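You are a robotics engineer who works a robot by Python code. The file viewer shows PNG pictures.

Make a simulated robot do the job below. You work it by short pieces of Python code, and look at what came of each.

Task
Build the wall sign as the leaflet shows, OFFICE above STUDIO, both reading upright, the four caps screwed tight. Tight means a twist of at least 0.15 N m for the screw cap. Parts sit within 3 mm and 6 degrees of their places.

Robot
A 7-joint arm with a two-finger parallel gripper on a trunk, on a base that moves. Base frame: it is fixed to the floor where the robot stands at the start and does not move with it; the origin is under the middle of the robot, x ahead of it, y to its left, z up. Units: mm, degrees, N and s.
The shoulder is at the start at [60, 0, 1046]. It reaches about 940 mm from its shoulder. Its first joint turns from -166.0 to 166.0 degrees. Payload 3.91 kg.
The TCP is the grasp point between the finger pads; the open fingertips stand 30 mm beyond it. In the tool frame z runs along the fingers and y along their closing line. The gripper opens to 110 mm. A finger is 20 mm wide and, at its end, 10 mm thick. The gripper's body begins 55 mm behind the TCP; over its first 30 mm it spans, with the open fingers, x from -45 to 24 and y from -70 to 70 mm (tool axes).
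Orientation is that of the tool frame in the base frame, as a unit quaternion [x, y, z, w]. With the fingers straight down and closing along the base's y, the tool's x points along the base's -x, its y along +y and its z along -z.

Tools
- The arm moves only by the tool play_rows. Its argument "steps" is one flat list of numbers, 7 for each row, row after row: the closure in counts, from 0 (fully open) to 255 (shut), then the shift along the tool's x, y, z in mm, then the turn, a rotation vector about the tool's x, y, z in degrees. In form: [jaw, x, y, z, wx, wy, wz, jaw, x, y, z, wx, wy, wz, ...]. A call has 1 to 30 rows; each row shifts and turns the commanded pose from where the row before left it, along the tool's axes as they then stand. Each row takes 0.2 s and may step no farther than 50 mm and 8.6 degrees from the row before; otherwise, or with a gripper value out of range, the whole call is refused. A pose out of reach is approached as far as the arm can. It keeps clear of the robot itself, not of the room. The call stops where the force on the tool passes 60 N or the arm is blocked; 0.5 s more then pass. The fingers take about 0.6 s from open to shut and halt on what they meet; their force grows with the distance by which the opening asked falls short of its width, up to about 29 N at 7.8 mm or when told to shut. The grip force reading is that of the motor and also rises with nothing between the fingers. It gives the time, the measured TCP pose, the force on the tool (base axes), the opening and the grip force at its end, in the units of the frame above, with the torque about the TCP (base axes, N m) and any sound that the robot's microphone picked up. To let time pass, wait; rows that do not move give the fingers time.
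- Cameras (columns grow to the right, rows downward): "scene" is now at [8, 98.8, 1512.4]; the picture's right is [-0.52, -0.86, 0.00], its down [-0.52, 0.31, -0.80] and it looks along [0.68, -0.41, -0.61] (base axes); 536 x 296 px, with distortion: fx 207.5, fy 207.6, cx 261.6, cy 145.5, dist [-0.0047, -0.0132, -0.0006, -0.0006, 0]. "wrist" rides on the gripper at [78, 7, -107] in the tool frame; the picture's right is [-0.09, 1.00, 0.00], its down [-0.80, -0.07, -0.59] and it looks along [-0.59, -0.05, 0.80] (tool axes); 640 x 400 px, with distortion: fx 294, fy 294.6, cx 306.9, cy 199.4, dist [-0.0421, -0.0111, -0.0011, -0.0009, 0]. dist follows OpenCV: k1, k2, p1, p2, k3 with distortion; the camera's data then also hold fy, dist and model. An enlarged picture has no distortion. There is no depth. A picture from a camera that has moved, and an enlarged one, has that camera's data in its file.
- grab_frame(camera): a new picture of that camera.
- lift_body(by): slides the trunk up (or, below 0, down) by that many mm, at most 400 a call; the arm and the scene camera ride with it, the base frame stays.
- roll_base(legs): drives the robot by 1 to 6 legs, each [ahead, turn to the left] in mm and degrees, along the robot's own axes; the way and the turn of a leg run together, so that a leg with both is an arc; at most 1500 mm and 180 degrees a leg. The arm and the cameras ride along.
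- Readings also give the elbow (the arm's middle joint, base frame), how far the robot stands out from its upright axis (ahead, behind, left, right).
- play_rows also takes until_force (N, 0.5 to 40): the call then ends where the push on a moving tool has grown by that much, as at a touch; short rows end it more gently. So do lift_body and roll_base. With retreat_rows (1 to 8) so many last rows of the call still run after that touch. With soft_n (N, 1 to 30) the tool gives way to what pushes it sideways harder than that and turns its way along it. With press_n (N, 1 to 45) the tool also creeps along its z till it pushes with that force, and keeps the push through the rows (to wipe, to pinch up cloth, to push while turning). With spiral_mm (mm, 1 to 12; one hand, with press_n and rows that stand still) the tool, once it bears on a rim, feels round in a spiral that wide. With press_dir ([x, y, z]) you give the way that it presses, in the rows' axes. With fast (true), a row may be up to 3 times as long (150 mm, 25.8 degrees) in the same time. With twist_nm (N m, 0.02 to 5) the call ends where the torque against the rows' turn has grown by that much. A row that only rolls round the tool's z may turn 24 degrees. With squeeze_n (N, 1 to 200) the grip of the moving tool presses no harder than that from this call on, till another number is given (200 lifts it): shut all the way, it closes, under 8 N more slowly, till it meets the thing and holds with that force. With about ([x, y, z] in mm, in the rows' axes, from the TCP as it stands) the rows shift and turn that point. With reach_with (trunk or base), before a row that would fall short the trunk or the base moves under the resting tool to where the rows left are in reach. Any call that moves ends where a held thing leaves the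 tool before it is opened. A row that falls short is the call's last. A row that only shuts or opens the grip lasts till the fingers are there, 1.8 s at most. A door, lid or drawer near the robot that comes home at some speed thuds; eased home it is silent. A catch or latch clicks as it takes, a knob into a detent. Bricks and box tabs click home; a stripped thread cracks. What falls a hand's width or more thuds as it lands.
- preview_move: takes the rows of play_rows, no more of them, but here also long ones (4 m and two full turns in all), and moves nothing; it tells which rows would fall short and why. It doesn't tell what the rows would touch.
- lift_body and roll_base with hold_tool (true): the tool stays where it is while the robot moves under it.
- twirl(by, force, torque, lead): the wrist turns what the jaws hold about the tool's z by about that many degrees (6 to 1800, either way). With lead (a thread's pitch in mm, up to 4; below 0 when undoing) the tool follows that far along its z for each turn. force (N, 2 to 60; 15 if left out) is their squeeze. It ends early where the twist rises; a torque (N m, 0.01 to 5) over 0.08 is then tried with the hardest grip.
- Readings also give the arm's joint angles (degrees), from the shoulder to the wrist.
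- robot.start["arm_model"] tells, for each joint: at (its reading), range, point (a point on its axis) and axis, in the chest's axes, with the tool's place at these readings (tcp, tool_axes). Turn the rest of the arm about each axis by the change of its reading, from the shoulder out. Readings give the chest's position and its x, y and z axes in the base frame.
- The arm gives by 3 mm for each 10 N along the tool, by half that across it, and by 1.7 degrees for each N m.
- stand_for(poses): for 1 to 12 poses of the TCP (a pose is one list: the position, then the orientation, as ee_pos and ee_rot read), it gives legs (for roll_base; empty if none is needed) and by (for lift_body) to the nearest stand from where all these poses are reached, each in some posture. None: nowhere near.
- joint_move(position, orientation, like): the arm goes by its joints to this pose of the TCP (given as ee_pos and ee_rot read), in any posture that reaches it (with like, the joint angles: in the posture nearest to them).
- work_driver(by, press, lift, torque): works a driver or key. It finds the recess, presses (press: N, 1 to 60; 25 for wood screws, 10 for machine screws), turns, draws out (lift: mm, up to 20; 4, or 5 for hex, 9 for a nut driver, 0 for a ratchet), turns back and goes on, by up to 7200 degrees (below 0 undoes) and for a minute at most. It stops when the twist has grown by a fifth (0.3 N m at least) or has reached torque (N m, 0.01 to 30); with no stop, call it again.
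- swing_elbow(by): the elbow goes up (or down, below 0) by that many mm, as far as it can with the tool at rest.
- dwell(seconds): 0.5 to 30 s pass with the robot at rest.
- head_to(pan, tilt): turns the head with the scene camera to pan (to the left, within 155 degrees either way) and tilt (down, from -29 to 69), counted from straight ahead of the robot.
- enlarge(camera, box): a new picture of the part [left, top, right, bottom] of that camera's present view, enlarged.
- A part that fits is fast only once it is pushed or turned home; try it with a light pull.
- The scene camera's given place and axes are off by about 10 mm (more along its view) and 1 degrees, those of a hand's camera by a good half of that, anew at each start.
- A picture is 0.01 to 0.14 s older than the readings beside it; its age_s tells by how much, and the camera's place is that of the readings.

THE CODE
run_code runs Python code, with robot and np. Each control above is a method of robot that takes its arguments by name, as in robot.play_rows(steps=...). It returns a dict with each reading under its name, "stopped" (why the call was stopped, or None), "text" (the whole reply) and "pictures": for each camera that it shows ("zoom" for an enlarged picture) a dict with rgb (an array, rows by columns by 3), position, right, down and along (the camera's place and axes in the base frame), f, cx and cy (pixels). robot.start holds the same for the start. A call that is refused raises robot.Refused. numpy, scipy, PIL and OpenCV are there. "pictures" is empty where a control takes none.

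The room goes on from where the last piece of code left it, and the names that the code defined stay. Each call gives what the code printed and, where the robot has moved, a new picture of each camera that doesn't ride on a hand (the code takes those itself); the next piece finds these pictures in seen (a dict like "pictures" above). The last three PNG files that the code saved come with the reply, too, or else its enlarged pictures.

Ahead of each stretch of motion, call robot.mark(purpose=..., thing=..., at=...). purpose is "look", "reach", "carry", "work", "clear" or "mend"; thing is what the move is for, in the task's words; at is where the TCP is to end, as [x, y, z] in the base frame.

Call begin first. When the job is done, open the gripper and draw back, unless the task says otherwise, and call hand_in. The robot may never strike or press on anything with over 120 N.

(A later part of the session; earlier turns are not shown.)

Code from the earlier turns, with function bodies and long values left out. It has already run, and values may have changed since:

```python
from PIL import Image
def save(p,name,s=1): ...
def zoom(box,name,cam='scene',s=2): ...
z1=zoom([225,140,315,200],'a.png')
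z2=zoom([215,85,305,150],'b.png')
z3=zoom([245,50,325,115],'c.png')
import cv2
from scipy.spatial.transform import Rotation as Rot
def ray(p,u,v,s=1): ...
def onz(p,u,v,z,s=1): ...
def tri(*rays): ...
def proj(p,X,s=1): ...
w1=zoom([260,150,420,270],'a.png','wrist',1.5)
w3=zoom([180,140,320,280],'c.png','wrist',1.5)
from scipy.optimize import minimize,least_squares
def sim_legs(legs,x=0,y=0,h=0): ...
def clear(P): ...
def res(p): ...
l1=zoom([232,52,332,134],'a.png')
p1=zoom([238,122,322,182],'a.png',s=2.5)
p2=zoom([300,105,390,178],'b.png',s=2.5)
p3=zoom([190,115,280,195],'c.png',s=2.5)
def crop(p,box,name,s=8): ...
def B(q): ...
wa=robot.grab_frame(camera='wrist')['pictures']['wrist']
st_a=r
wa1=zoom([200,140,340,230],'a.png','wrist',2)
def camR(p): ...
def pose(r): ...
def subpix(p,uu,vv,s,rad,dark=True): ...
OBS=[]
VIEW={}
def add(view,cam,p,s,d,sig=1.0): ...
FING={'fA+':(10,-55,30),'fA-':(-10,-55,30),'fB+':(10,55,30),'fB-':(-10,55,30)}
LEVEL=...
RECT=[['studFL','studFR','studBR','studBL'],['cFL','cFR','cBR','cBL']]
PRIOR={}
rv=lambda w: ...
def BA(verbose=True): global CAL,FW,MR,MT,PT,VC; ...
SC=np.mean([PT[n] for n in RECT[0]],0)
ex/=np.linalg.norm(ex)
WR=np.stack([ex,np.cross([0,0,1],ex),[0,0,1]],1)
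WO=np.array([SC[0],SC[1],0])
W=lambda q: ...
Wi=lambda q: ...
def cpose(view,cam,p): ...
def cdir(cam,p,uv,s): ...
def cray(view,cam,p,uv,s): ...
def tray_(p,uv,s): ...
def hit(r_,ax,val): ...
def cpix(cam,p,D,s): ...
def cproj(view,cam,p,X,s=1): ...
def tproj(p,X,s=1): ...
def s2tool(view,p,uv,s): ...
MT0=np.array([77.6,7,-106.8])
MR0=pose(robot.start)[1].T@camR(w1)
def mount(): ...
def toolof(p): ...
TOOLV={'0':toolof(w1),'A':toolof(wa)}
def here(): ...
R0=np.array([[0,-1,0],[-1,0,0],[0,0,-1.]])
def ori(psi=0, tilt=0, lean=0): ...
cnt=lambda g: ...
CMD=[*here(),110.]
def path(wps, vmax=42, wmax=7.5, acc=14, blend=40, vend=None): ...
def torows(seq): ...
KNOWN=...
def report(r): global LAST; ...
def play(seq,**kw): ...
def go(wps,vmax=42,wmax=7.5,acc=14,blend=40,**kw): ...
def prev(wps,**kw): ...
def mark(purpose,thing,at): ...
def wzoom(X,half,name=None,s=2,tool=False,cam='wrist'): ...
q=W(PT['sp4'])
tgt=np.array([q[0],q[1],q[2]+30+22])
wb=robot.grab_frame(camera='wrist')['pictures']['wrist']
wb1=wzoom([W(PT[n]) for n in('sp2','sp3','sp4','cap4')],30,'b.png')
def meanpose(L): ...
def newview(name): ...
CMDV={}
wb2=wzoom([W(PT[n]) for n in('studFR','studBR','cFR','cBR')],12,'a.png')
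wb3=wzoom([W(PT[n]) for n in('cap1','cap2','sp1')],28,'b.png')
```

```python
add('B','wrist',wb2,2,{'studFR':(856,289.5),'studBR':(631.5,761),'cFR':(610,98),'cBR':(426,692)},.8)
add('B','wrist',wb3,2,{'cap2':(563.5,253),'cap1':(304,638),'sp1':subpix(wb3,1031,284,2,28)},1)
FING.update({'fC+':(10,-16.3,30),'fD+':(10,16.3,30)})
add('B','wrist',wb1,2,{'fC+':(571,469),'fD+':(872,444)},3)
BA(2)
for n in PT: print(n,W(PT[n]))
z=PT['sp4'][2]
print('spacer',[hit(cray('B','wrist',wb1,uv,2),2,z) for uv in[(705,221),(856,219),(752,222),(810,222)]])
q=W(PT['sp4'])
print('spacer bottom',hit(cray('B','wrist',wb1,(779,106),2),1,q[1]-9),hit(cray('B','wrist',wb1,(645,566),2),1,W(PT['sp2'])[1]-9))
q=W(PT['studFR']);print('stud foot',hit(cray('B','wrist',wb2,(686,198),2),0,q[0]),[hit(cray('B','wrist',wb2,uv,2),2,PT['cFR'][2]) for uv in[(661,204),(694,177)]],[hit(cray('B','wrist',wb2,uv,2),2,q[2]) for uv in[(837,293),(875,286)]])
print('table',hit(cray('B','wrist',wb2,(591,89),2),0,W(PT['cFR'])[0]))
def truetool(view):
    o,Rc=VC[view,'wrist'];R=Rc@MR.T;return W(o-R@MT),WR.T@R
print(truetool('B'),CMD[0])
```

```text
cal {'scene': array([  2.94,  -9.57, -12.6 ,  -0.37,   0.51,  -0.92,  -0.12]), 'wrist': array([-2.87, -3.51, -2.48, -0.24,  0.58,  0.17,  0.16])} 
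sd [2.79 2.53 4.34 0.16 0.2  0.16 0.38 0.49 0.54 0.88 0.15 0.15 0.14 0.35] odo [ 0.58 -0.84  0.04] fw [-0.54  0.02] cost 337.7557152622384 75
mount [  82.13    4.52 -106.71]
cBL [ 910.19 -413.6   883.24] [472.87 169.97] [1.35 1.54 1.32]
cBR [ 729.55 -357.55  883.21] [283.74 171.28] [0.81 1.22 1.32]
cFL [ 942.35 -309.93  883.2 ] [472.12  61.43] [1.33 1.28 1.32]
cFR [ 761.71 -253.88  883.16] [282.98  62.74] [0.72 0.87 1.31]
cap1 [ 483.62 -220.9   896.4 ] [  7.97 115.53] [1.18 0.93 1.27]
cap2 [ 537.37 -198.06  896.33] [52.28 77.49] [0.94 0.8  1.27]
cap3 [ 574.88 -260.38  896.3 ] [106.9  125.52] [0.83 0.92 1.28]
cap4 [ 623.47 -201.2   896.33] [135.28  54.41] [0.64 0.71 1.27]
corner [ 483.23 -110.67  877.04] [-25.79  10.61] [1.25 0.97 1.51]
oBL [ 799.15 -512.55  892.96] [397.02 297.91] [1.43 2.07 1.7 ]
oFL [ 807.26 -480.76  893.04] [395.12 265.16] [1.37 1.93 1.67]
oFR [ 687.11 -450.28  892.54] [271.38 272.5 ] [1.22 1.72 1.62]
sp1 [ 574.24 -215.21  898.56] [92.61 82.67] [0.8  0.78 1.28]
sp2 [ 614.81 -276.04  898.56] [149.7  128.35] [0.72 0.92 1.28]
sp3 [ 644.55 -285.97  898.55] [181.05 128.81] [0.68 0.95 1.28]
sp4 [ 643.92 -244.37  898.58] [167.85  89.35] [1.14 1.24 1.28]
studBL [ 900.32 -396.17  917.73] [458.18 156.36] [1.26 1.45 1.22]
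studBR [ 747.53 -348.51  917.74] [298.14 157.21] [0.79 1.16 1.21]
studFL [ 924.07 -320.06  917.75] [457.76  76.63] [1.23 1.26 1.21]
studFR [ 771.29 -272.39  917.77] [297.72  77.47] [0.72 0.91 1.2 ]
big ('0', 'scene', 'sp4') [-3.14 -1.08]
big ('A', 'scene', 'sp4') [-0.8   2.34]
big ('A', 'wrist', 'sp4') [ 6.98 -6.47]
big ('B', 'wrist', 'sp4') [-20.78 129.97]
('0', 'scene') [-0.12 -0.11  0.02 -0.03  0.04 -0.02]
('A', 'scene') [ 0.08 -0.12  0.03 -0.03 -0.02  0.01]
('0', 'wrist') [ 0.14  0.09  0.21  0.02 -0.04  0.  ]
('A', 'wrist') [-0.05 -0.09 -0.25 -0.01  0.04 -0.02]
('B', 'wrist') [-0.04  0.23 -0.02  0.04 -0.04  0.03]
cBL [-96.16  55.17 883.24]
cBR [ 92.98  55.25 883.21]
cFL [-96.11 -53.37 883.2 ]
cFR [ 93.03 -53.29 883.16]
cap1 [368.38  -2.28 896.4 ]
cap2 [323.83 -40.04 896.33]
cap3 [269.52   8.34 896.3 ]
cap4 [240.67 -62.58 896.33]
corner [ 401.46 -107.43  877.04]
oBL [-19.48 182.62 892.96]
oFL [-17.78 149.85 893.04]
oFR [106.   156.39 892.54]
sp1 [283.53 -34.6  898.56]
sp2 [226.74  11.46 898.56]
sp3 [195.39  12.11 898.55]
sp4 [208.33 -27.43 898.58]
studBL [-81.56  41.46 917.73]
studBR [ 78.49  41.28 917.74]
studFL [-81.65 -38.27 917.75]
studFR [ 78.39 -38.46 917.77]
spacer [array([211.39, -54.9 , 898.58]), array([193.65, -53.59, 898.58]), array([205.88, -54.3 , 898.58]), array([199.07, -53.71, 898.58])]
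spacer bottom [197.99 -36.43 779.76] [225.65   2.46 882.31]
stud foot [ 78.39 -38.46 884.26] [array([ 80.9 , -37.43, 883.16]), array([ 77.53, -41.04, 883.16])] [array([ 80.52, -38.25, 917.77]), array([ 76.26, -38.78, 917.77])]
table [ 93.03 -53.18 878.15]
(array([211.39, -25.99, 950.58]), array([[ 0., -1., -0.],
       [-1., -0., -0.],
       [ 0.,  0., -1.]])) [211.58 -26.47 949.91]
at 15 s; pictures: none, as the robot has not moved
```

```python
OBS[:]=[(o[0],o[1],'sp4b',*o[3:]) if (o[0]=='B' and o[2]=='sp4') else o for o in OBS]
LEVEL[0].append('sp4b')
BA(2)
for n in PT: print(n,W(PT[n]))
z=PT['sp3'][2]
sp4=hit(cray('B','wrist',wb1,subpix(wb1,781,222,2,22),2),2,z);print(sp4,truetool('B'))
print('rim',tri(cray('B','wrist',wb,(730,55),2),cray('A','wrist',wa1,(1050,125),2),cray('A','scene',p2,(518,687),2.5)))
wb5=wzoom([sp4],70,'a.png',1.5)
sb=zoom([305,115,385,180],'b.png')
```

```text
cal {'scene': array([  2.63,  -4.59, -19.48,  -0.2 ,   0.3 ,  -1.16,  -0.11]), 'wrist': array([-2.96, -3.1 , -0.93,  0.05,  0.7 , -0.07, -0.54])} 
sd [2.9  2.57 4.7  0.16 0.21 0.17 0.38 0.54 0.59 1.   0.16 0.17 0.15 0.42] odo [ 0.08 -4.03  0.1 ] fw [-0.55  0.48] cost 29.458956562348526 74
mount [  80.89    4.32 -105.71]
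cBL [ 915.61 -413.74  880.1 ] [478.08 168.47] [1.73 1.74 1.66]
cBR [ 732.99 -358.11  880.05] [287.19 170.77] [1.18 1.34 1.66]
cFL [ 947.46 -309.19  880.06] [476.76  59.18] [1.67 1.43 1.66]
cFR [ 764.83 -253.55  880.01] [285.86  61.48] [1.04 0.95 1.65]
cap1 [ 483.41 -221.93  892.87] [  8.09 116.59] [1.56 0.99 1.57]
cap2 [ 537.63 -198.6   892.77] [52.69 77.93] [1.3  0.85 1.57]
cap3 [ 575.9  -261.41  892.75] [108.19 126.2 ] [1.22 0.97 1.58]
cap4 [ 624.79 -201.4   892.79] [136.6  54.2] [0.98 0.76 1.58]
corner [ 482.47 -110.66  873.15] [-26.52  10.83] [1.56 1.04 1.78]
oBL [ 803.93 -514.52  890.29] [402.17 298.34] [1.77 2.3  1.97]
oFL [ 811.92 -482.37  890.29] [400.05 265.29] [1.71 2.14 1.94]
oFR [ 690.4  -452.39  889.6 ] [275.16 273.52] [1.56 1.89 1.89]
sp1 [ 575.01 -215.83  894.9 ] [93.53 83.02] [1.16 0.82 1.58]
sp2 [ 616.45 -277.08  894.89] [151.57 128.84] [1.11 0.98 1.58]
sp3 [ 646.63 -286.94  894.91] [183.33 129.1 ] [1.06 1.02 1.58]
sp4 [ 643.01 -246.31  894.91] [167.57  91.47] [1.03 0.9  1.58]
studBL [ 905.44 -396.31  914.82] [463.11 154.93] [1.61 1.64 1.54]
studBR [ 750.98 -349.02  914.83] [301.58 156.66] [1.13 1.29 1.53]
studFL [ 928.92 -319.62  914.85] [462.26  74.74] [1.55 1.41 1.53]
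studFR [ 774.46 -272.33  914.87] [300.73  76.46] [1.03 1.   1.52]
('0', 'scene') [-0.08 -0.45  0.07 -0.08  0.05 -0.05]
('A', 'scene') [ 0.41 -0.11  0.08 -0.02 -0.09  0.03]
('0', 'wrist') [ 0.04  0.34  0.24  0.03 -0.05  0.02]
('A', 'wrist') [ 0.65  0.17 -0.09 -0.01 -0.01  0.05]
('B', 'wrist') [ 1.99  0.41 -1.13  0.06 -0.03  0.06]
cBL [-101.38   53.7   880.1 ]
cBR [ 89.53  54.76 880.05]
cFL [-100.77  -55.6   880.06]
cFR [ 90.15 -54.53 880.01]
cap1 [368.27  -1.23 892.87]
cap2 [323.42 -39.6  892.77]
cap3 [268.24   9.03 892.75]
cap4 [239.36 -62.79 892.79]
corner [ 402.19 -107.21  873.15]
oBL [-24.62 183.07 890.29]
oFL [-22.71 150.01 890.29]
oFR [102.22 157.43 889.6 ]
sp1 [282.61 -34.24 894.9 ]
sp2 [224.87  11.96 894.89]
sp3 [193.12  12.42 894.91]
sp4 [208.63 -25.31 894.91]
studBL [-86.49  40.07 914.82]
studBR [ 75.05  40.75 914.83]
studFL [-86.16 -40.13 914.85]
studFR [ 75.37 -39.46 914.87]
[200.57 -54.39 894.91] (array([209.5 , -26.77, 949.46]), array([[ 0., -1., -0.],
       [-1., -0., -0.],
       [ 0.,  0., -1.]]))
rim (array([174.48, -88.16, 880.45]), [0.21507137545535568, 0.39857295660265446, 0.2313926874756354])
at 15 s; pictures: a.png, b.png
```

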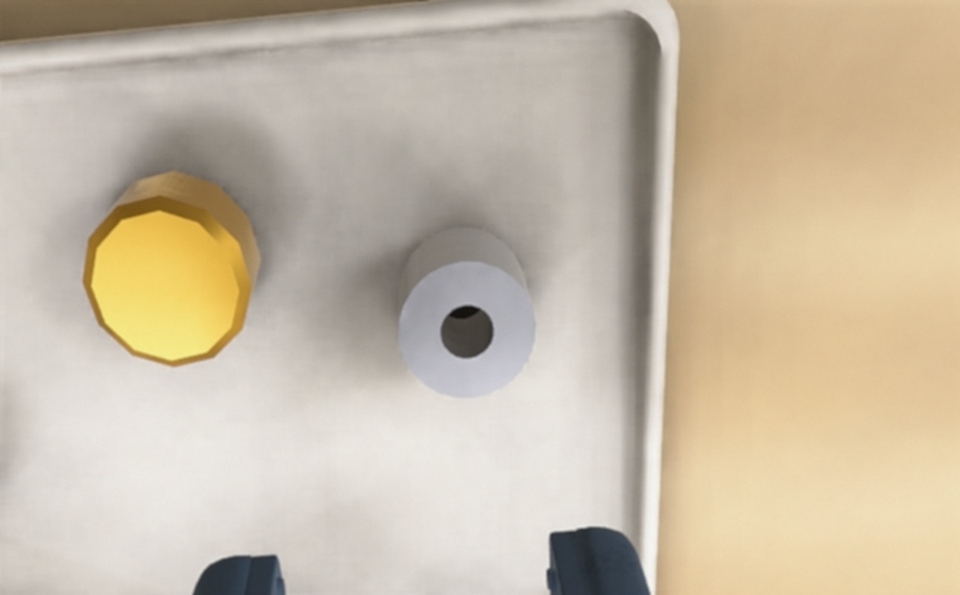

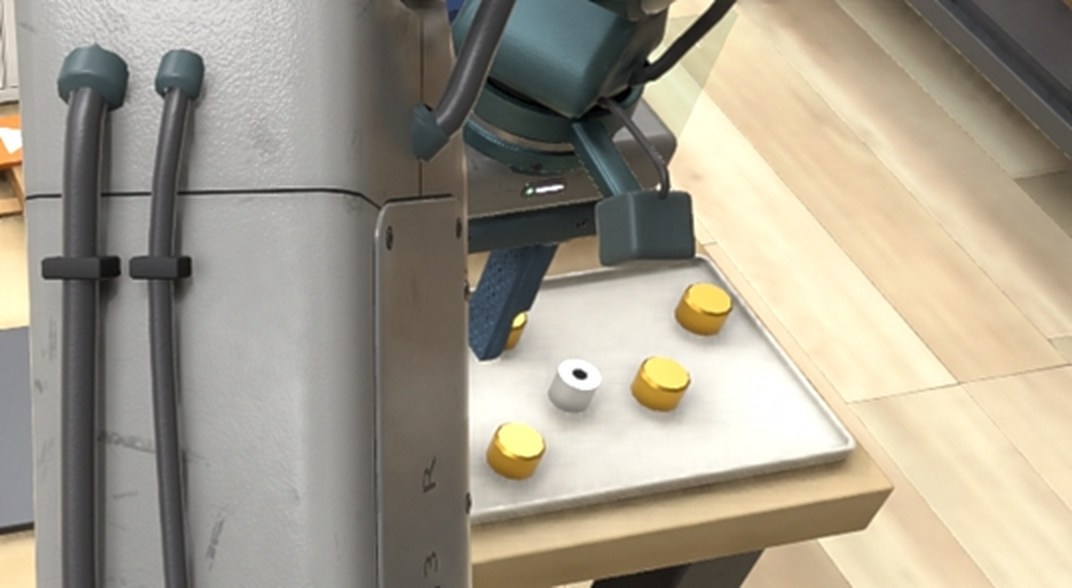

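```python
import inspect
VSIG=np.array([1.2,1.2,1.2,.15,.15,.15])
def BA(verbose=True):
    global PT,CAL,VC,MT,MR,FW
    mt,mR=mount()
    names=sorted({o[2] for o in OBS if o[2] not in FING})
    names=[n for n in names if len({(o[0],o[1]) for o in OBS if o[2]==n})>1]
    views=list(VIEW)
    X0=[tri(*[(VIEW[o[0],o[1]][0],VIEW[o[0],o[1]][1]@o[3]) for o in OBS if o[2]==n])[0] if n not in PT else PT[n] for n in names]
    ob=[o for o in OBS if o[2] in names or o[2] in FING]
    nv=len(views)
    def unpack(x):
        cal={'scene':x[0:7],'wrist':x[7:14]};odo=x[14:17];fw=x[17:19]
        vn=x[19:19+6*nv].reshape(-1,6);P=dict(zip(names,x[19+6*nv:].reshape(-1,3)))
        Rn=rv(vn[:,3:]);Rc_={k:rv(c[3:6]) for k,c in cal.items()}
        vc={}
        for i,k in enumerate(views):
            o,Rc=VIEW[k];c=cal[k[1]]
            o2=o+Rc@c[:3]+vn[i,:3];R2=Rn[i]@Rc@Rc_[k[1]]
            if k[0]=='0':
                Rz=rv([0,0,odo[2]]);o2=Rz@o2+[odo[0],odo[1],0];R2=Rz@R2
            vc[k]=(o2,R2)
        return cal,odo,fw,vn,P,vc,mt+mR@cal['wrist'][:3],mR@Rc_['wrist']
    def res(x):
        cal,odo,fw,vn,P,vc,Mt,Mr=unpack(x);r=[]
        for vw,cam,n,c,sg in ob:
            if n in FING:
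                q=np.array(FING[n],float);q[0]*=1+fw[0]/10;q[2]+=fw[1]
                d=Mr.T@(q-Mt)
            else:
                o,Rc=vc[vw,cam];d=Rc.T@(P[n]-o)
            r+=list((d[:2]/d[2]*(1+cal[cam][6]/100)-c[:2]/c[2])/sg)
        r+=list(cal['scene']/[7,7,12,.8,.8,.8,.4])+list(cal['wrist']/[4,4,7,.5,.5,.5,.4])+list(odo/[3,3,.3])+list((fw+[.5,0])/[1,.5])+list((vn/VSIG).ravel())
        for g in LEVEL:
            z=[P[n][2] for n in g if n in P]
            if z: r+=list((np.array(z)-np.mean(z))/.15)
        for g in RECT:
            if all(n in P for n in g):
                a,b,c,d=[P[n] for n in g];r+=list((a+c-b-d)/.1)+[(np.linalg.norm(a-c)-np.linalg.norm(b-d))/.1]
        for n,(q,sg) in PRIOR.items():
            if n in P: r+=list((P[n]-q)/sg)
        for a,b,dd,sg in DIST:
            r.append((np.linalg.norm(P[a]-P[b])-dd)/sg)
        return np.array(r)
    x0=np.r_[np.zeros(19+6*nv),np.ravel(X0)]
    s=least_squares(res,x0,x_scale='jac',max_nfev=8)
    s=least_squares(res,s.x,loss='soft_l1',f_scale=2,x_scale='jac',max_nfev=12)
    CAL,odo,FW,vn,PT,VC,MT,MR=unpack(s.x)
    sd=np.sqrt(np.diag(np.linalg.inv(s.jac.T@s.jac)))
    e=s.fun[:2*len(ob)].reshape(-1,2)
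    for o,k in zip(ob,e):
        if np.abs(k).max()>2.5: print('big',o[:3],k)
    if verbose:
        print('cal',CAL,'\nsd',sd[:14],'odo',odo,'fw',FW,'cost',s.cost,len(ob));print('mount',MT)
        for i,n in enumerate(names): print(n,W(PT[n]),sd[19+6*nv+3*i:][:3])
        if verbose>1:
            for k,n_ in zip(views,vn): print(k,n_[:3]@WR,n_[3:]@WR)
DIST=[]
BA(False)
z=PT['sp3'][2]
sp4=hit(cray('B','wrist',wb1,subpix(wb1,781,222,2,22),2),2,z);off=CMD[0]-truetool('B')[0];print(sp4,off)
tg=sp4+off+[0,0,20]
mark('reach','spacer',tg)
r=go([(tg+[0,0,18],ori(20),30,8),(tg,ori(20),30)],acc=10)
newview('C')
wc=robot.grab_frame(camera='wrist')['pictures']['wrist'];save(wc,'a.png',2)
wc1=wzoom([sp4,W(PT['sp1']),W(PT['cap4'])],30,'b.png')
wc2=wzoom([W(PT['studFR']),W(PT['cFR'])],30,'c.png')
```

```text
[202.5  -54.27 898.27] [ 0.15 -0.22 -0.64]
t 16.5 at [201.49 -53.74 917.92] ee [201.16 -54.13 918.5 ] err [-1.17  0.76  0.28] [-0.05  0.25 -0.24] 
  F [-0.7   1.25  1.8 ] T [-0.    0.04 -0.04] gap 30.2 grip 0.0 J [3.7, 33.9, -37.8, 110.1, 28.6, 45.8, -77.8] elb [ -20.9  -214.02 1343.6 ] chest 1046.7
   None ["joints allow a turn about the tool's z of: [280.0, -170.0]"]
at 16 s; pictures: scene, a.png, b.png, c.png
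```

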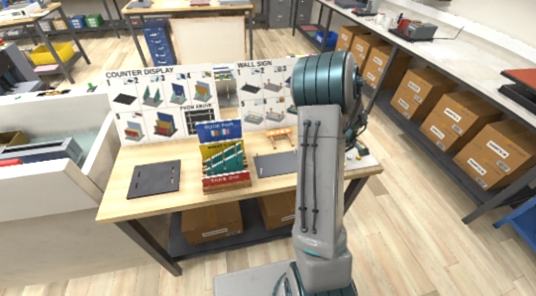

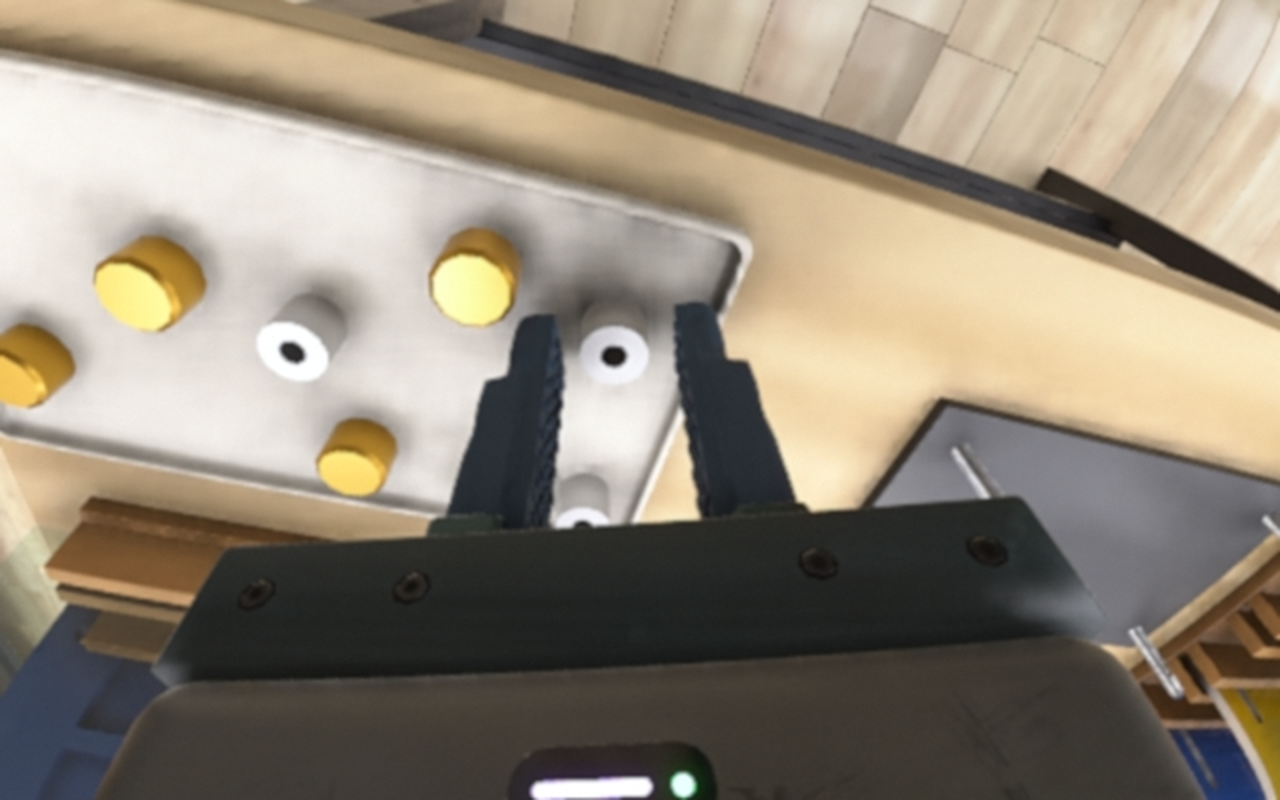

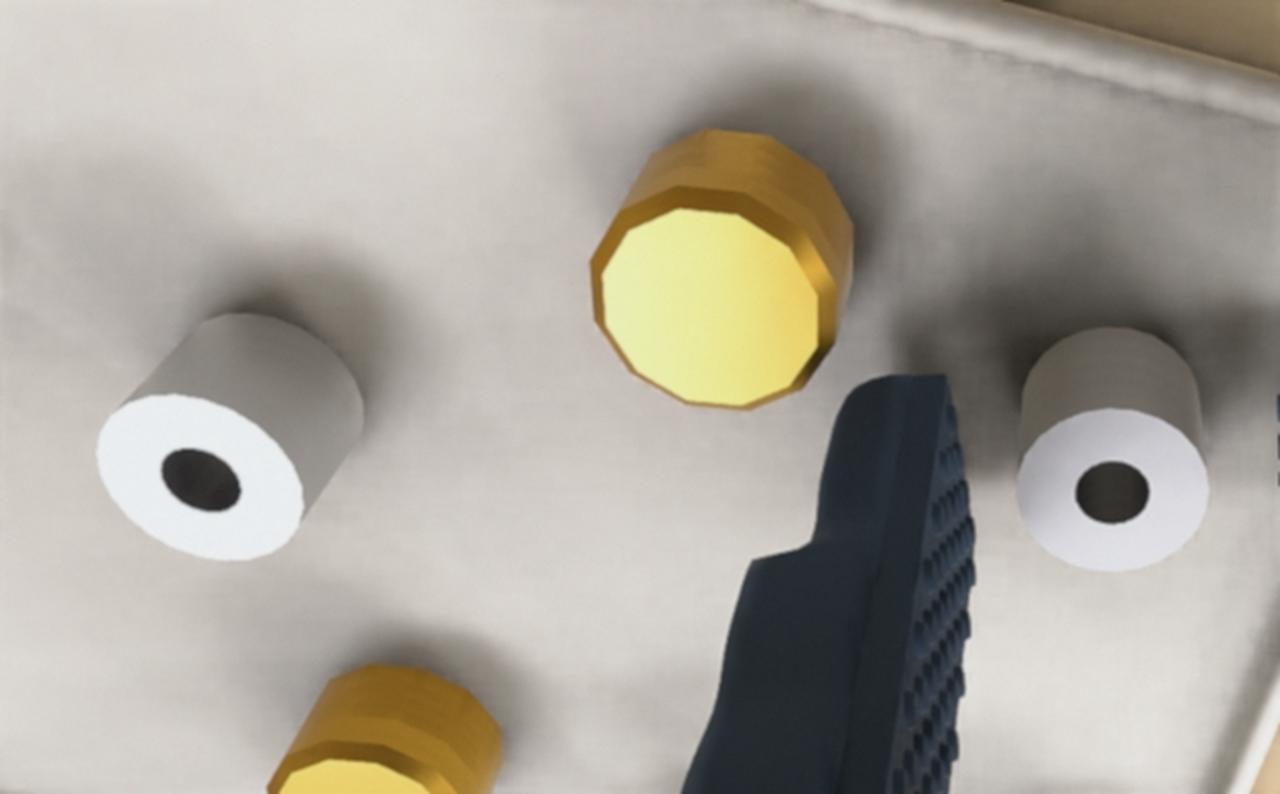

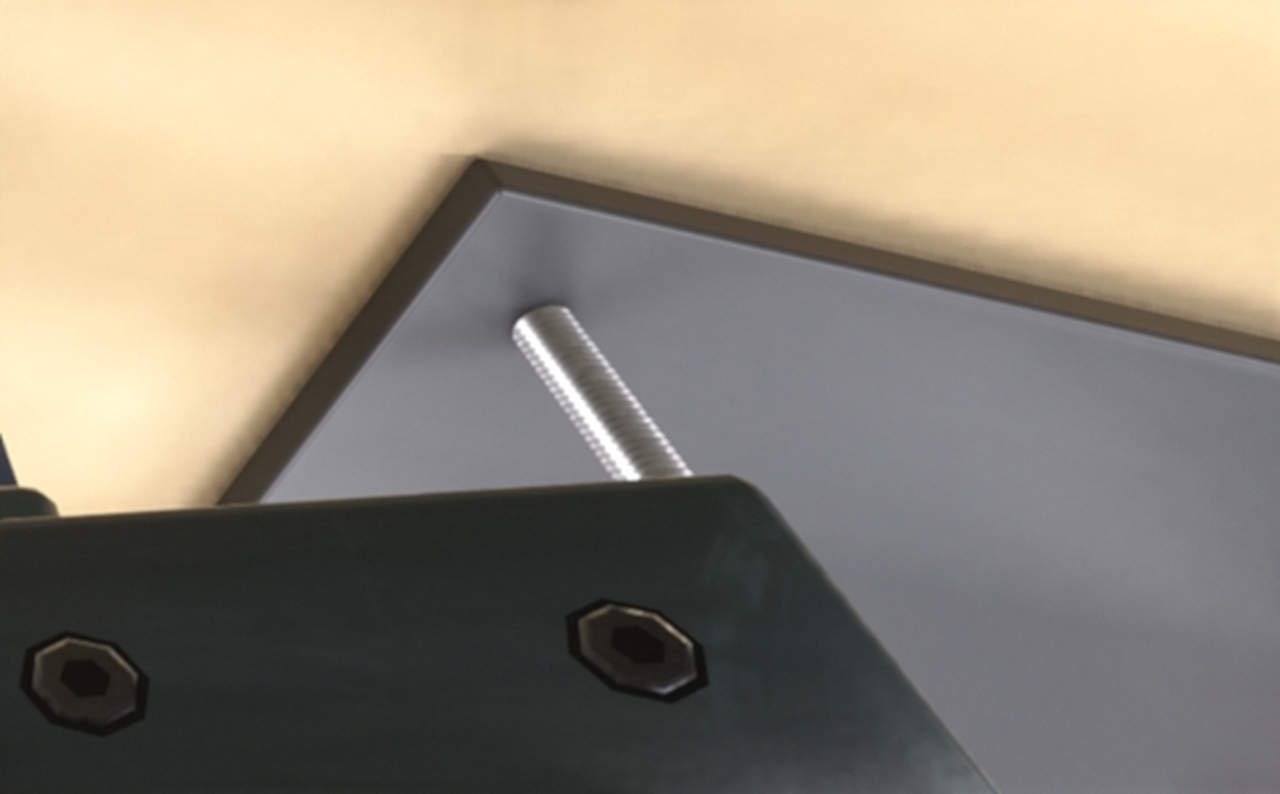

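```python
from scipy.ndimage import map_coordinates,gaussian_filter
def circ(p,uv,s,r0,z,view=None,cam='wrist',band=.35,sign=0,sector=None,ret=False):
    # fits a level circle of radius about r0 at height z near pixel uv; gives its centre's pixel
    c=hit(cray(view,cam,p,uv,s),2,z);g=gaussian_filter(p['rgb'].astype(float),(.8,.8,0));r=r0
    an=np.radians(np.arange(0,360,4) if sector is None else np.arange(*sector,3));D=np.c_[np.cos(an),np.sin(an),0*an]
    for it in range(4):
        b=band if it<2 else band/2
        rr=np.linspace(r*(1-b),r*(1+b),61)
        X=(c+D[:,None,:]*rr[None,:,None]).reshape(-1,3);q=cproj(view,cam,p,X)
        I=np.stack([map_coordinates(g[...,k],[q[:,1],q[:,0]],order=1,mode='nearest').reshape(len(an),-1) for k in range(3)],-1)
        dI=gaussian_filter(np.gradient(I,axis=1),(0,1.5,0));m=np.linalg.norm(dI,axis=2) if sign==0 else sign*dI.sum(2)
        E=D[:,:2]*rr[m.argmax(1)][:,None]
        f=least_squares(lambda x:np.linalg.norm(E-x[:2],axis=1)-x[2],[0,0,r],loss='cauchy',f_scale=.12)
        c=c+[*f.x[:2],0];r=f.x[2]
    out=cproj(view,cam,p,c,s)[0];print('  circ',np.array(uv),out,'r %.2f mad %.2f'%(r,np.median(np.abs(f.fun))),c)
    return (tuple(out),c,r) if ret else tuple(out)
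zs=PT['sp1'][2];zc=PT['cap1'][2]
def drop(view,names,cam='wrist'): OBS[:]=[o for o in OBS if not(o[0]==view and o[1]==cam and o[2] in names)]
SPN=['sp1','sp2','sp3','sp4','sp4b','cap1','cap2','cap3','cap4']
drop('B',SPN);drop('A',SPN)
add('A','wrist',wa1,2,{**{n:circ(wa1,uv,2,3.4,zs,sign=1) for n,uv in dict(sp1=(421,513),sp2=(806,700),sp3=(988,688),sp4=(874,521)).items()},**{n:circ(wa1,uv,2,9.7,zc,band=.1,sign=-1) for n,uv in dict(cap3=(559,698),cap4=(654,340)).items()}},.6)
add('B','wrist',wb1,2,{**{n:circ(wb1,uv,2,3.4,zs,sign=1) for n,uv in dict(sp1=(161,426),sp2=(640,678),sp3=(853,665),sp4b=(781,222)).items()},'cap4':circ(wb1,(448.5,170.5),2,9.7,zc,band=.1,sign=-1)},.6)
add('B','wrist',wb3,2,{n:circ(wb3,uv,2,9.7,zc,band=.1,sign=-1) for n,uv in dict(cap2=(563.5,253),cap1=(304,638)).items()},.8)
add('C','wrist',wc1,2,{'sp1':circ(wc1,(201,480),2,3.4,zs,sign=1),'sp4b':circ(wc1,(1112,492),2,3.4,zs,sign=1),'cap4':circ(wc1,(710,307),2,9.7,zc,band=.1,sign=-1)},.6)
add('C','wrist',wc2,2,{'cFR':(501,191)},.8)
wc3=wzoom([W(PT['cap2']),W(PT['cap3'])],30,'a.png')
add('C','wrist',wc3,2,{n:circ(wc3,cproj(None,'wrist',wc3,hit(cray(None,'wrist',wc,uv,2),2,zc),2)[0],2,9.7,zc,band=.12,sign=-1) for n,uv in dict(cap2=(134,298),cap3=(348,473)).items()},.8)
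wc4=zoom([555,245,640,355],'b.png','wrist')
BA(2)
t,R=truetool('C');print('spacer in tool',R.T@(W(PT['sp4b'])-t))
```

```text
circ [421 513] [420.67 513.41] r 3.30 mad 0.04 [284.23 -35.31 898.26]
  circ [806 700] [806.04 700.  ] r 3.27 mad 0.05 [227.32  10.71 898.26]
  circ [988 688] [987.94 688.07] r 3.27 mad 0.06 [195.95  11.3  898.26]
  circ [874 521] [873.96 521.17] r 3.28 mad 0.04 [211.13 -26.13 898.26]
  circ [559 698] [556.48 699.68] r 9.25 mad 0.08 [270.54   7.9  896.18]
  circ [654 340] [653.44 340.03] r 9.25 mad 0.08 [241.36 -63.09 896.18]
  circ [161 426] [160.72 426.63] r 3.39 mad 0.02 [284.45 -32.23 898.26]
  circ [640 678] [640.2  677.65] r 3.35 mad 0.04 [227.19  14.11 898.26]
  circ [853 665] [852.89 665.53] r 3.35 mad 0.04 [195.6   14.72 898.26]
  circ [781 222] [780.51 222.27] r 3.43 mad 0.02 [202.68 -51.95 898.26]
  circ [448.5 170.5] [447.29 173.78] r 9.34 mad 0.06 [241.38 -60.31 896.18]
  circ [563.5 253. ] [565.11 254.78] r 9.28 mad 0.09 [324.97 -37.59 896.18]
  circ [304 638] [304.32 639.15] r 9.34 mad 0.09 [370.16   0.63 896.18]
  circ [201 480] [200.77 480.12] r 3.33 mad 0.02 [282.2  -35.89 898.26]
  circ [1112  492] [1112.01  492.64] r 3.34 mad 0.02 [202.77 -54.86 898.26]
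  circ [710 307] [710.98 310.41] r 9.09 mad 0.07 [240.27 -62.88 896.18]
  circ [384.11 163.58] [381.79 164.77] r 9.09 mad 0.09 [321.7  -40.98 896.18]
  circ [961.81 614.48] [966.93 618.93] r 9.08 mad 0.07 [268.94   6.55 896.18]
cal {'scene': array([  3.24,  -8.05, -12.66,  -0.3 ,   0.48,  -0.92,  -0.14]), 'wrist': array([-2.48, -3.3 , -2.51, -0.16,  0.45,  0.18,  0.16])} 
sd [3.   2.78 4.78 0.19 0.23 0.19 0.38 0.56 0.59 0.88 0.17 0.18 0.15 0.35] odo [-1.19 -0.75  0.06] fw [-0.54  0.02] cost 15.915931652779667 80
mount [  81.95    4.9  -106.86]
cBL [-96.14  55.48 882.17] [1.66 1.88 1.61]
cBR [ 93.06  55.37 882.14] [0.99 1.48 1.6 ]
cFL [-96.2  -53.09 882.15] [1.68 1.54 1.6 ]
cFR [ 93.01 -53.2  882.11] [0.93 1.08 1.59]
cap1 [369.34  -1.69 894.82] [1.3  1.09 1.51]
cap2 [324.46 -39.53 894.72] [1.07 0.96 1.51]
cap3 [270.33   9.13 894.74] [0.96 1.09 1.52]
cap4 [241.   -62.08 894.75] [0.8  0.88 1.51]
corner [ 402.49 -107.06  875.37] [1.36 1.11 1.74]
oBL [-19.47 183.32 891.93] [1.64 2.47 1.95]
oFL [-17.77 150.5  891.98] [1.58 2.29 1.91]
oFR [106.26 157.19 891.33] [1.36 2.05 1.86]
sp1 [284.05 -34.14 896.67] [0.95 0.95 1.51]
sp2 [226.99  12.19 896.67] [0.87 1.11 1.52]
sp3 [195.48  12.82 896.68] [0.83 1.14 1.52]
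sp4 [210.68 -24.77 896.68] [0.82 1.02 1.52]
sp4b [202.51 -53.72 896.63] [0.77 0.92 1.52]
studBL [-81.54  41.76 916.67] [1.56 1.77 1.48]
studBR [ 78.55  41.4  916.69] [0.98 1.43 1.47]
studFL [-81.73 -37.99 916.71] [1.56 1.53 1.47]
studFR [ 78.36 -38.36 916.74] [0.93 1.13 1.47]
('0', 'scene') [0.29 0.26 0.15] [ 0.07 -0.03 -0.  ]
('A', 'scene') [-0.17  0.31  0.05] [0.01 0.04 0.  ]
('0', 'wrist') [-0.14 -0.09  0.08] [-0.03  0.04 -0.  ]
('A', 'wrist') [-0.11  0.17 -0.71] [ 0.03  0.   -0.01]
('B', 'wrist') [ 0.15 -0.14 -0.87] [-0.08  0.04  0.07]
('C', 'wrist') [-0.02 -0.52  1.42] [ 0.01  0.01 -0.05]
spacer in tool [-0.58 -1.02 22.81]
at 16 s; pictures: a.png, b.png
```

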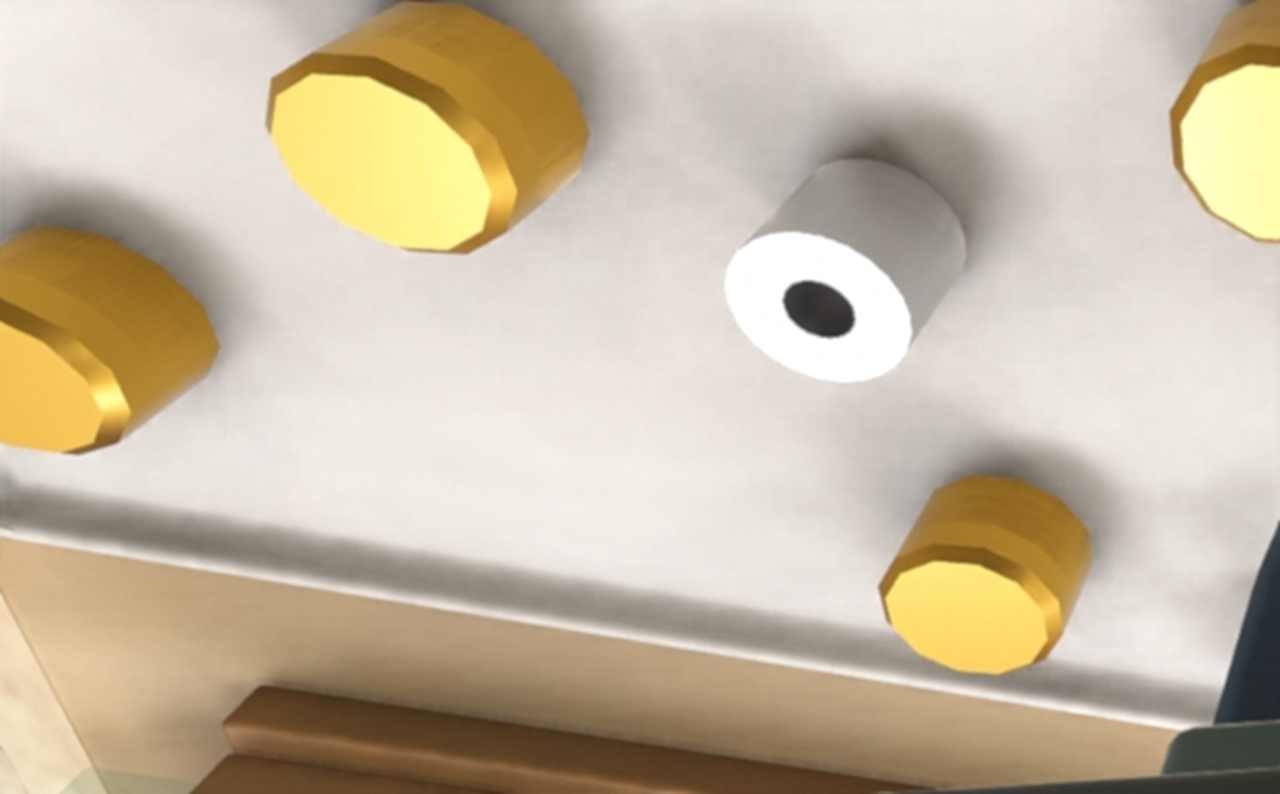

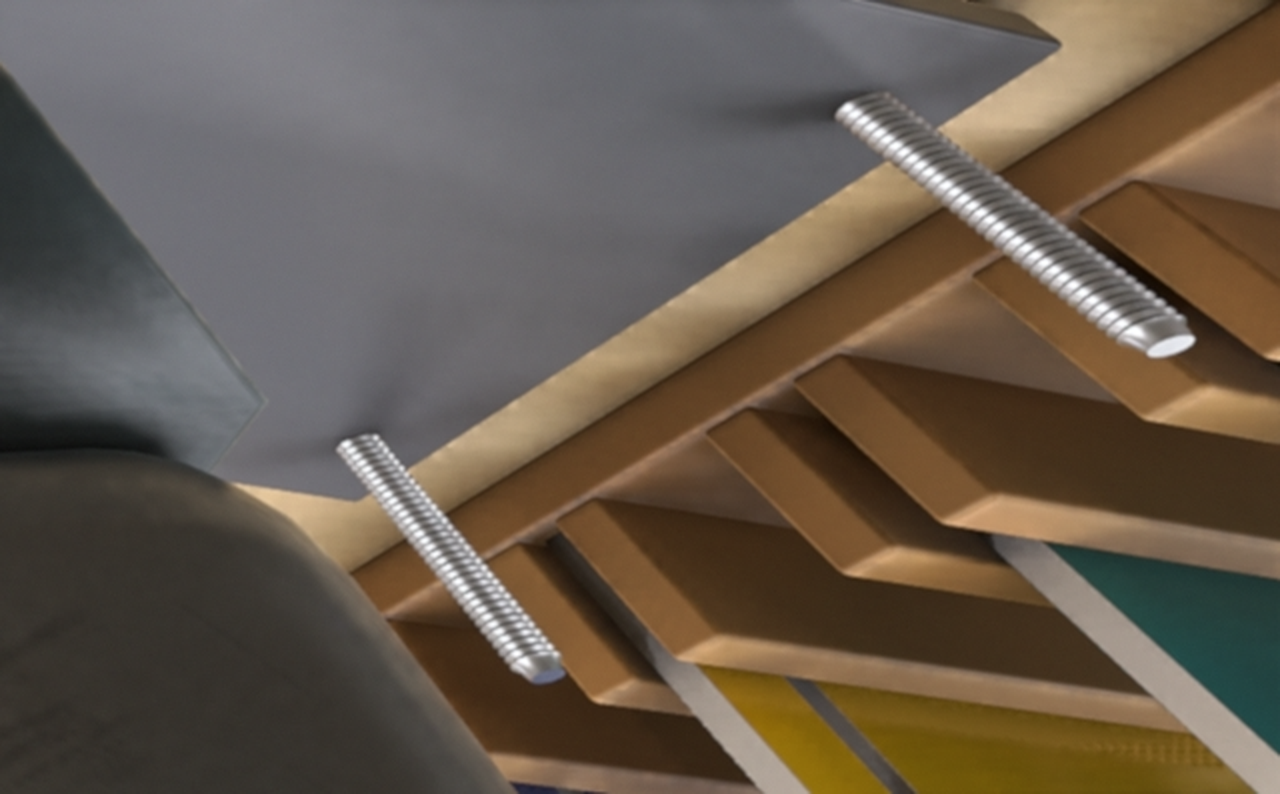

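```python
add('C','wrist',wc4,2,{'studFL':(1171,346.5),'studBL':(548,676),'cFL':(1061,45),'cBL':(358,501)},1.5)
tg=CMD[0]+CMD[1]@[-.5,-.8,2.8]
play([(tg,CMD[1],30)])
r=play([(tg,CMD[1],0)],squeeze_n=15)
g1=wzoom([[0,0,22]],40,'a.png',1.5,tool=True)
q=W(PT['studBR']);hov=q+[0,0,36.3+21]
mark('carry','spacer',[q[0],q[1],919])
r=go([(tg+[0,0,58],ori(20),0,35),(hov+[0,0,10],ori(20),0,10),(hov,ori(20),0)],acc=12)
newview('D')
wd=robot.grab_frame(camera='wrist')['pictures']['wrist'];save(wd,'b.png',2)
wd1=wzoom([[0,0,20],[0,0,70]],30,'c.png',tool=True)
```

```text
t 17.0 at [202.64 -53.96 918.41] ee [201.44 -54.04 918.1 ] err [-0.6  -0.2   3.57] [-0.15  0.29 -0.28] 
  F [-1.15 -2.03  7.5 ] T [-0.06  0.23  0.04] gap 30.3 grip 0.4 J [4.0, 34.1, -37.5, 109.9, 28.7, 46.0, -77.9] elb [ -21.74 -213.02 1340.7 ] chest 1046.8
   None ["joints allow a turn about the tool's z of: [280.0, -170.0]"]
t 18.3 at [201.09 -53.83 918.08] ee [200.82 -53.71 918.2 ] err [-2.15 -0.07  3.24] [ 0.06  0.28 -0.08] 
  F [-1.13  0.28  7.7 ] T [-0.02  0.14  0.04] gap 16.5 grip 14.3 J [4.1, 33.9, -37.4, 110.1, 28.8, 45.8, -78.1] elb [ -19.69 -213.54 1345.3 ] chest 1046.7
   None ['mean force: [1.39, 0.35, 8.17]', "joints allow a turn about the tool's z of: [280.0, -170.0]"]
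t 20.5 at [ 78.27  41.57 974.68] ee [ 78.72  41.34 974.5 ] err [-0.28  0.18  0.69] [ 0.03  0.14 -0.22] 
  F [ 0.66 -0.42  0.1 ] T [ 0.    0.   -0.02] gap 16.5 grip 14.1 J [-14.3, 33.3, -40.3, 100.4, 25.7, 55.9, -56.6] elb [ -91.84 -215.22 1349.5 ] chest 1047.0
   None ["joints allow a turn about the tool's z of: [260.0, -180.0]"]
at 20 s; pictures: scene, a.png, b.png, c.png
```

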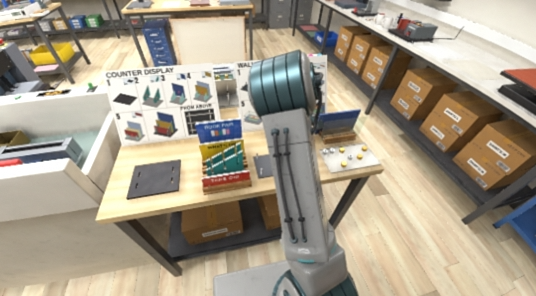

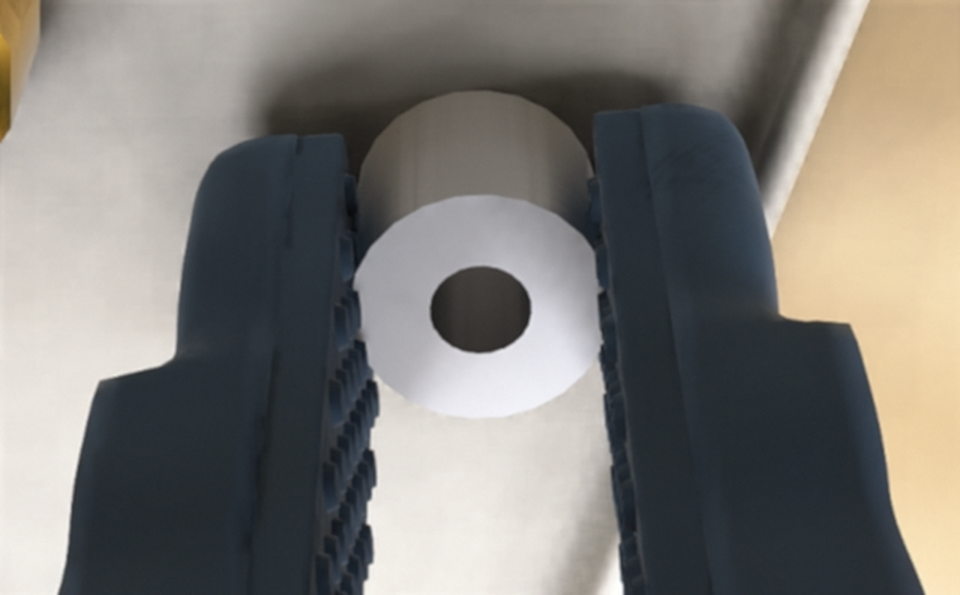

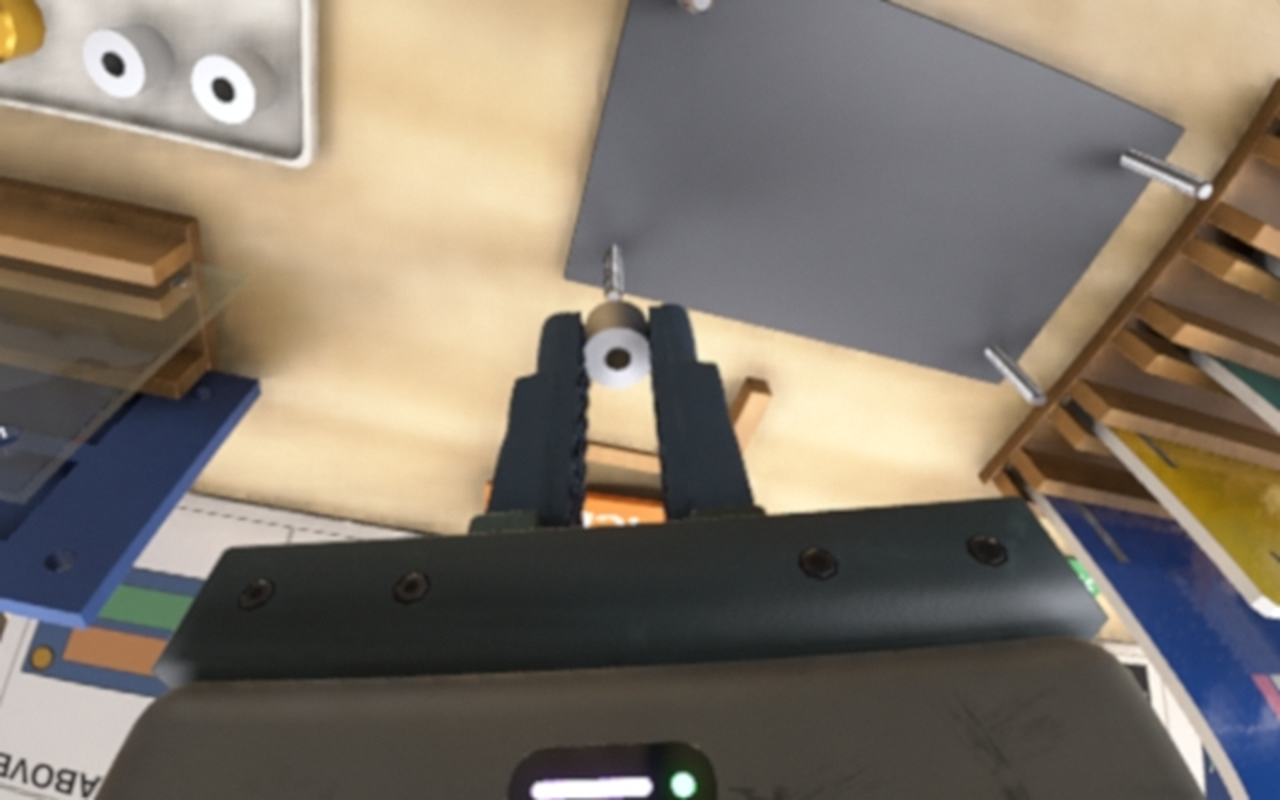

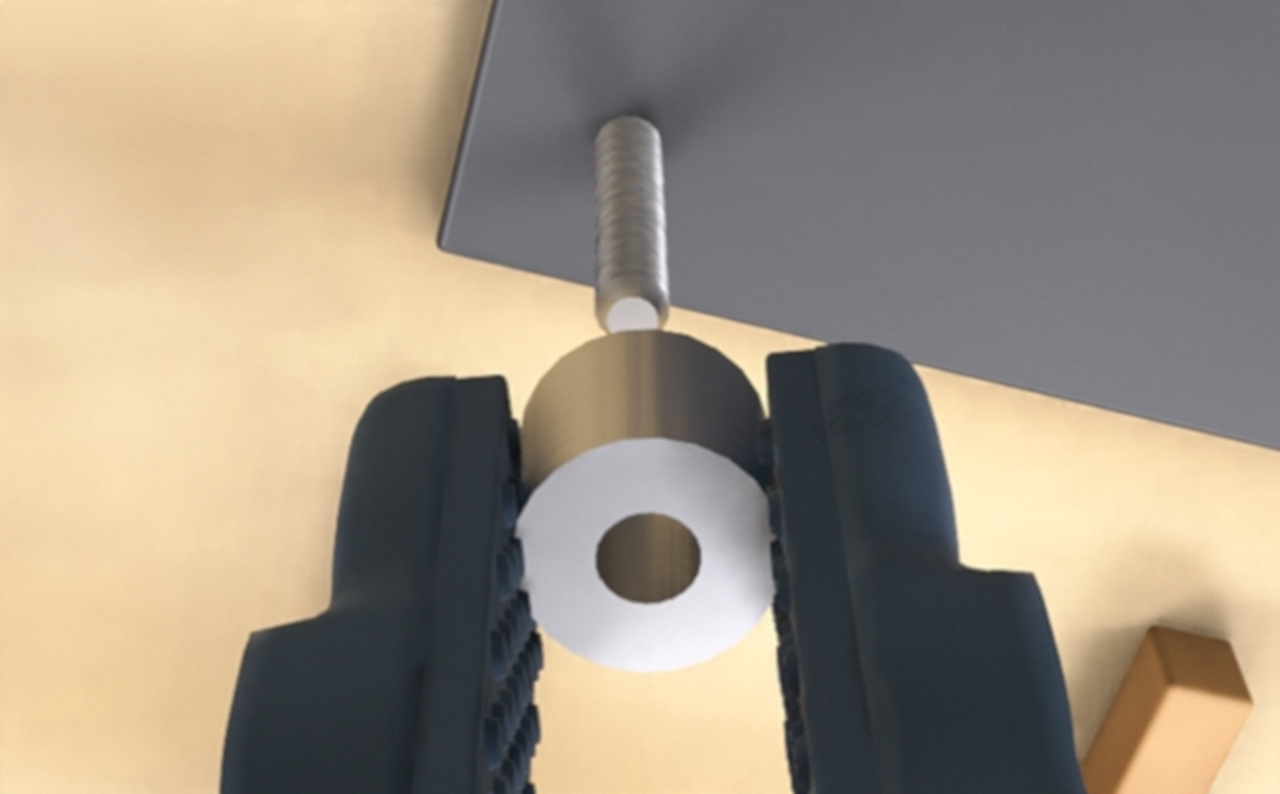

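```python
def tiles(names,fn='a.png',half=11,view=None,cols=4,S=320):
    global TL
    TL={};ims=[]
    p0=robot.grab_frame(camera='wrist')['pictures']['wrist']
    for i,(n,X) in enumerate(names.items() if isinstance(names,dict) else [(n,W(PT[n])) for n in names]):
        uv=cproj(view,'wrist',p0,X)[0]
        cx=int(np.clip(uv[0],53,640-53));cy=int(np.clip(uv[1],33,400-33))
        z=robot.enlarge(camera='wrist',box=[cx-53,cy-33,cx+53,cy+33])['pictures']['zoom']
        c=cproj(view,'wrist',z,X)[0];x0,y0=int(c[0]-80),int(c[1]-80)
        im=np.array(Image.fromarray(z['rgb']).crop((x0,y0,x0+160,y0+160)).resize((S,S),Image.BICUBIC))
        cv2.putText(im,n,(4,16),0,.55,(255,0,0),2);ims.append(im)
        TL[n]=(z,2*x0-S*(i%cols),2*y0-S*(i//cols))
    while len(ims)%cols: ims.append(ims[0]*0)
    Image.fromarray(np.vstack([np.hstack(ims[i:i+cols]) for i in range(0,len(ims),cols)])).save(fn)
RAD={'stud':(1.9,-1,.3),'sp':(3.35,1,.35),'cap':(9.25,-1,.12)}
def addt(view,d,auto=True,sig=.8):
    for n,uv in d.items():
        z,ox,oy=TL[n];q=(uv[0]+ox,uv[1]+oy)
        k=[k for k in RAD if n.startswith(k)]
        if auto and k and len(uv)==2:
            r0,sg,b=RAD[k[0]];q=circ(z,q,2,r0,PT[n][2],sign=sg,band=b)
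        add(view,'wrist',z,2,{n:q},sig)
tiles(['studBR','studBL','studFL','cBR','cBL','cFL','sp2','sp3'])
```

```text
at 20 s; pictures: a.png
```

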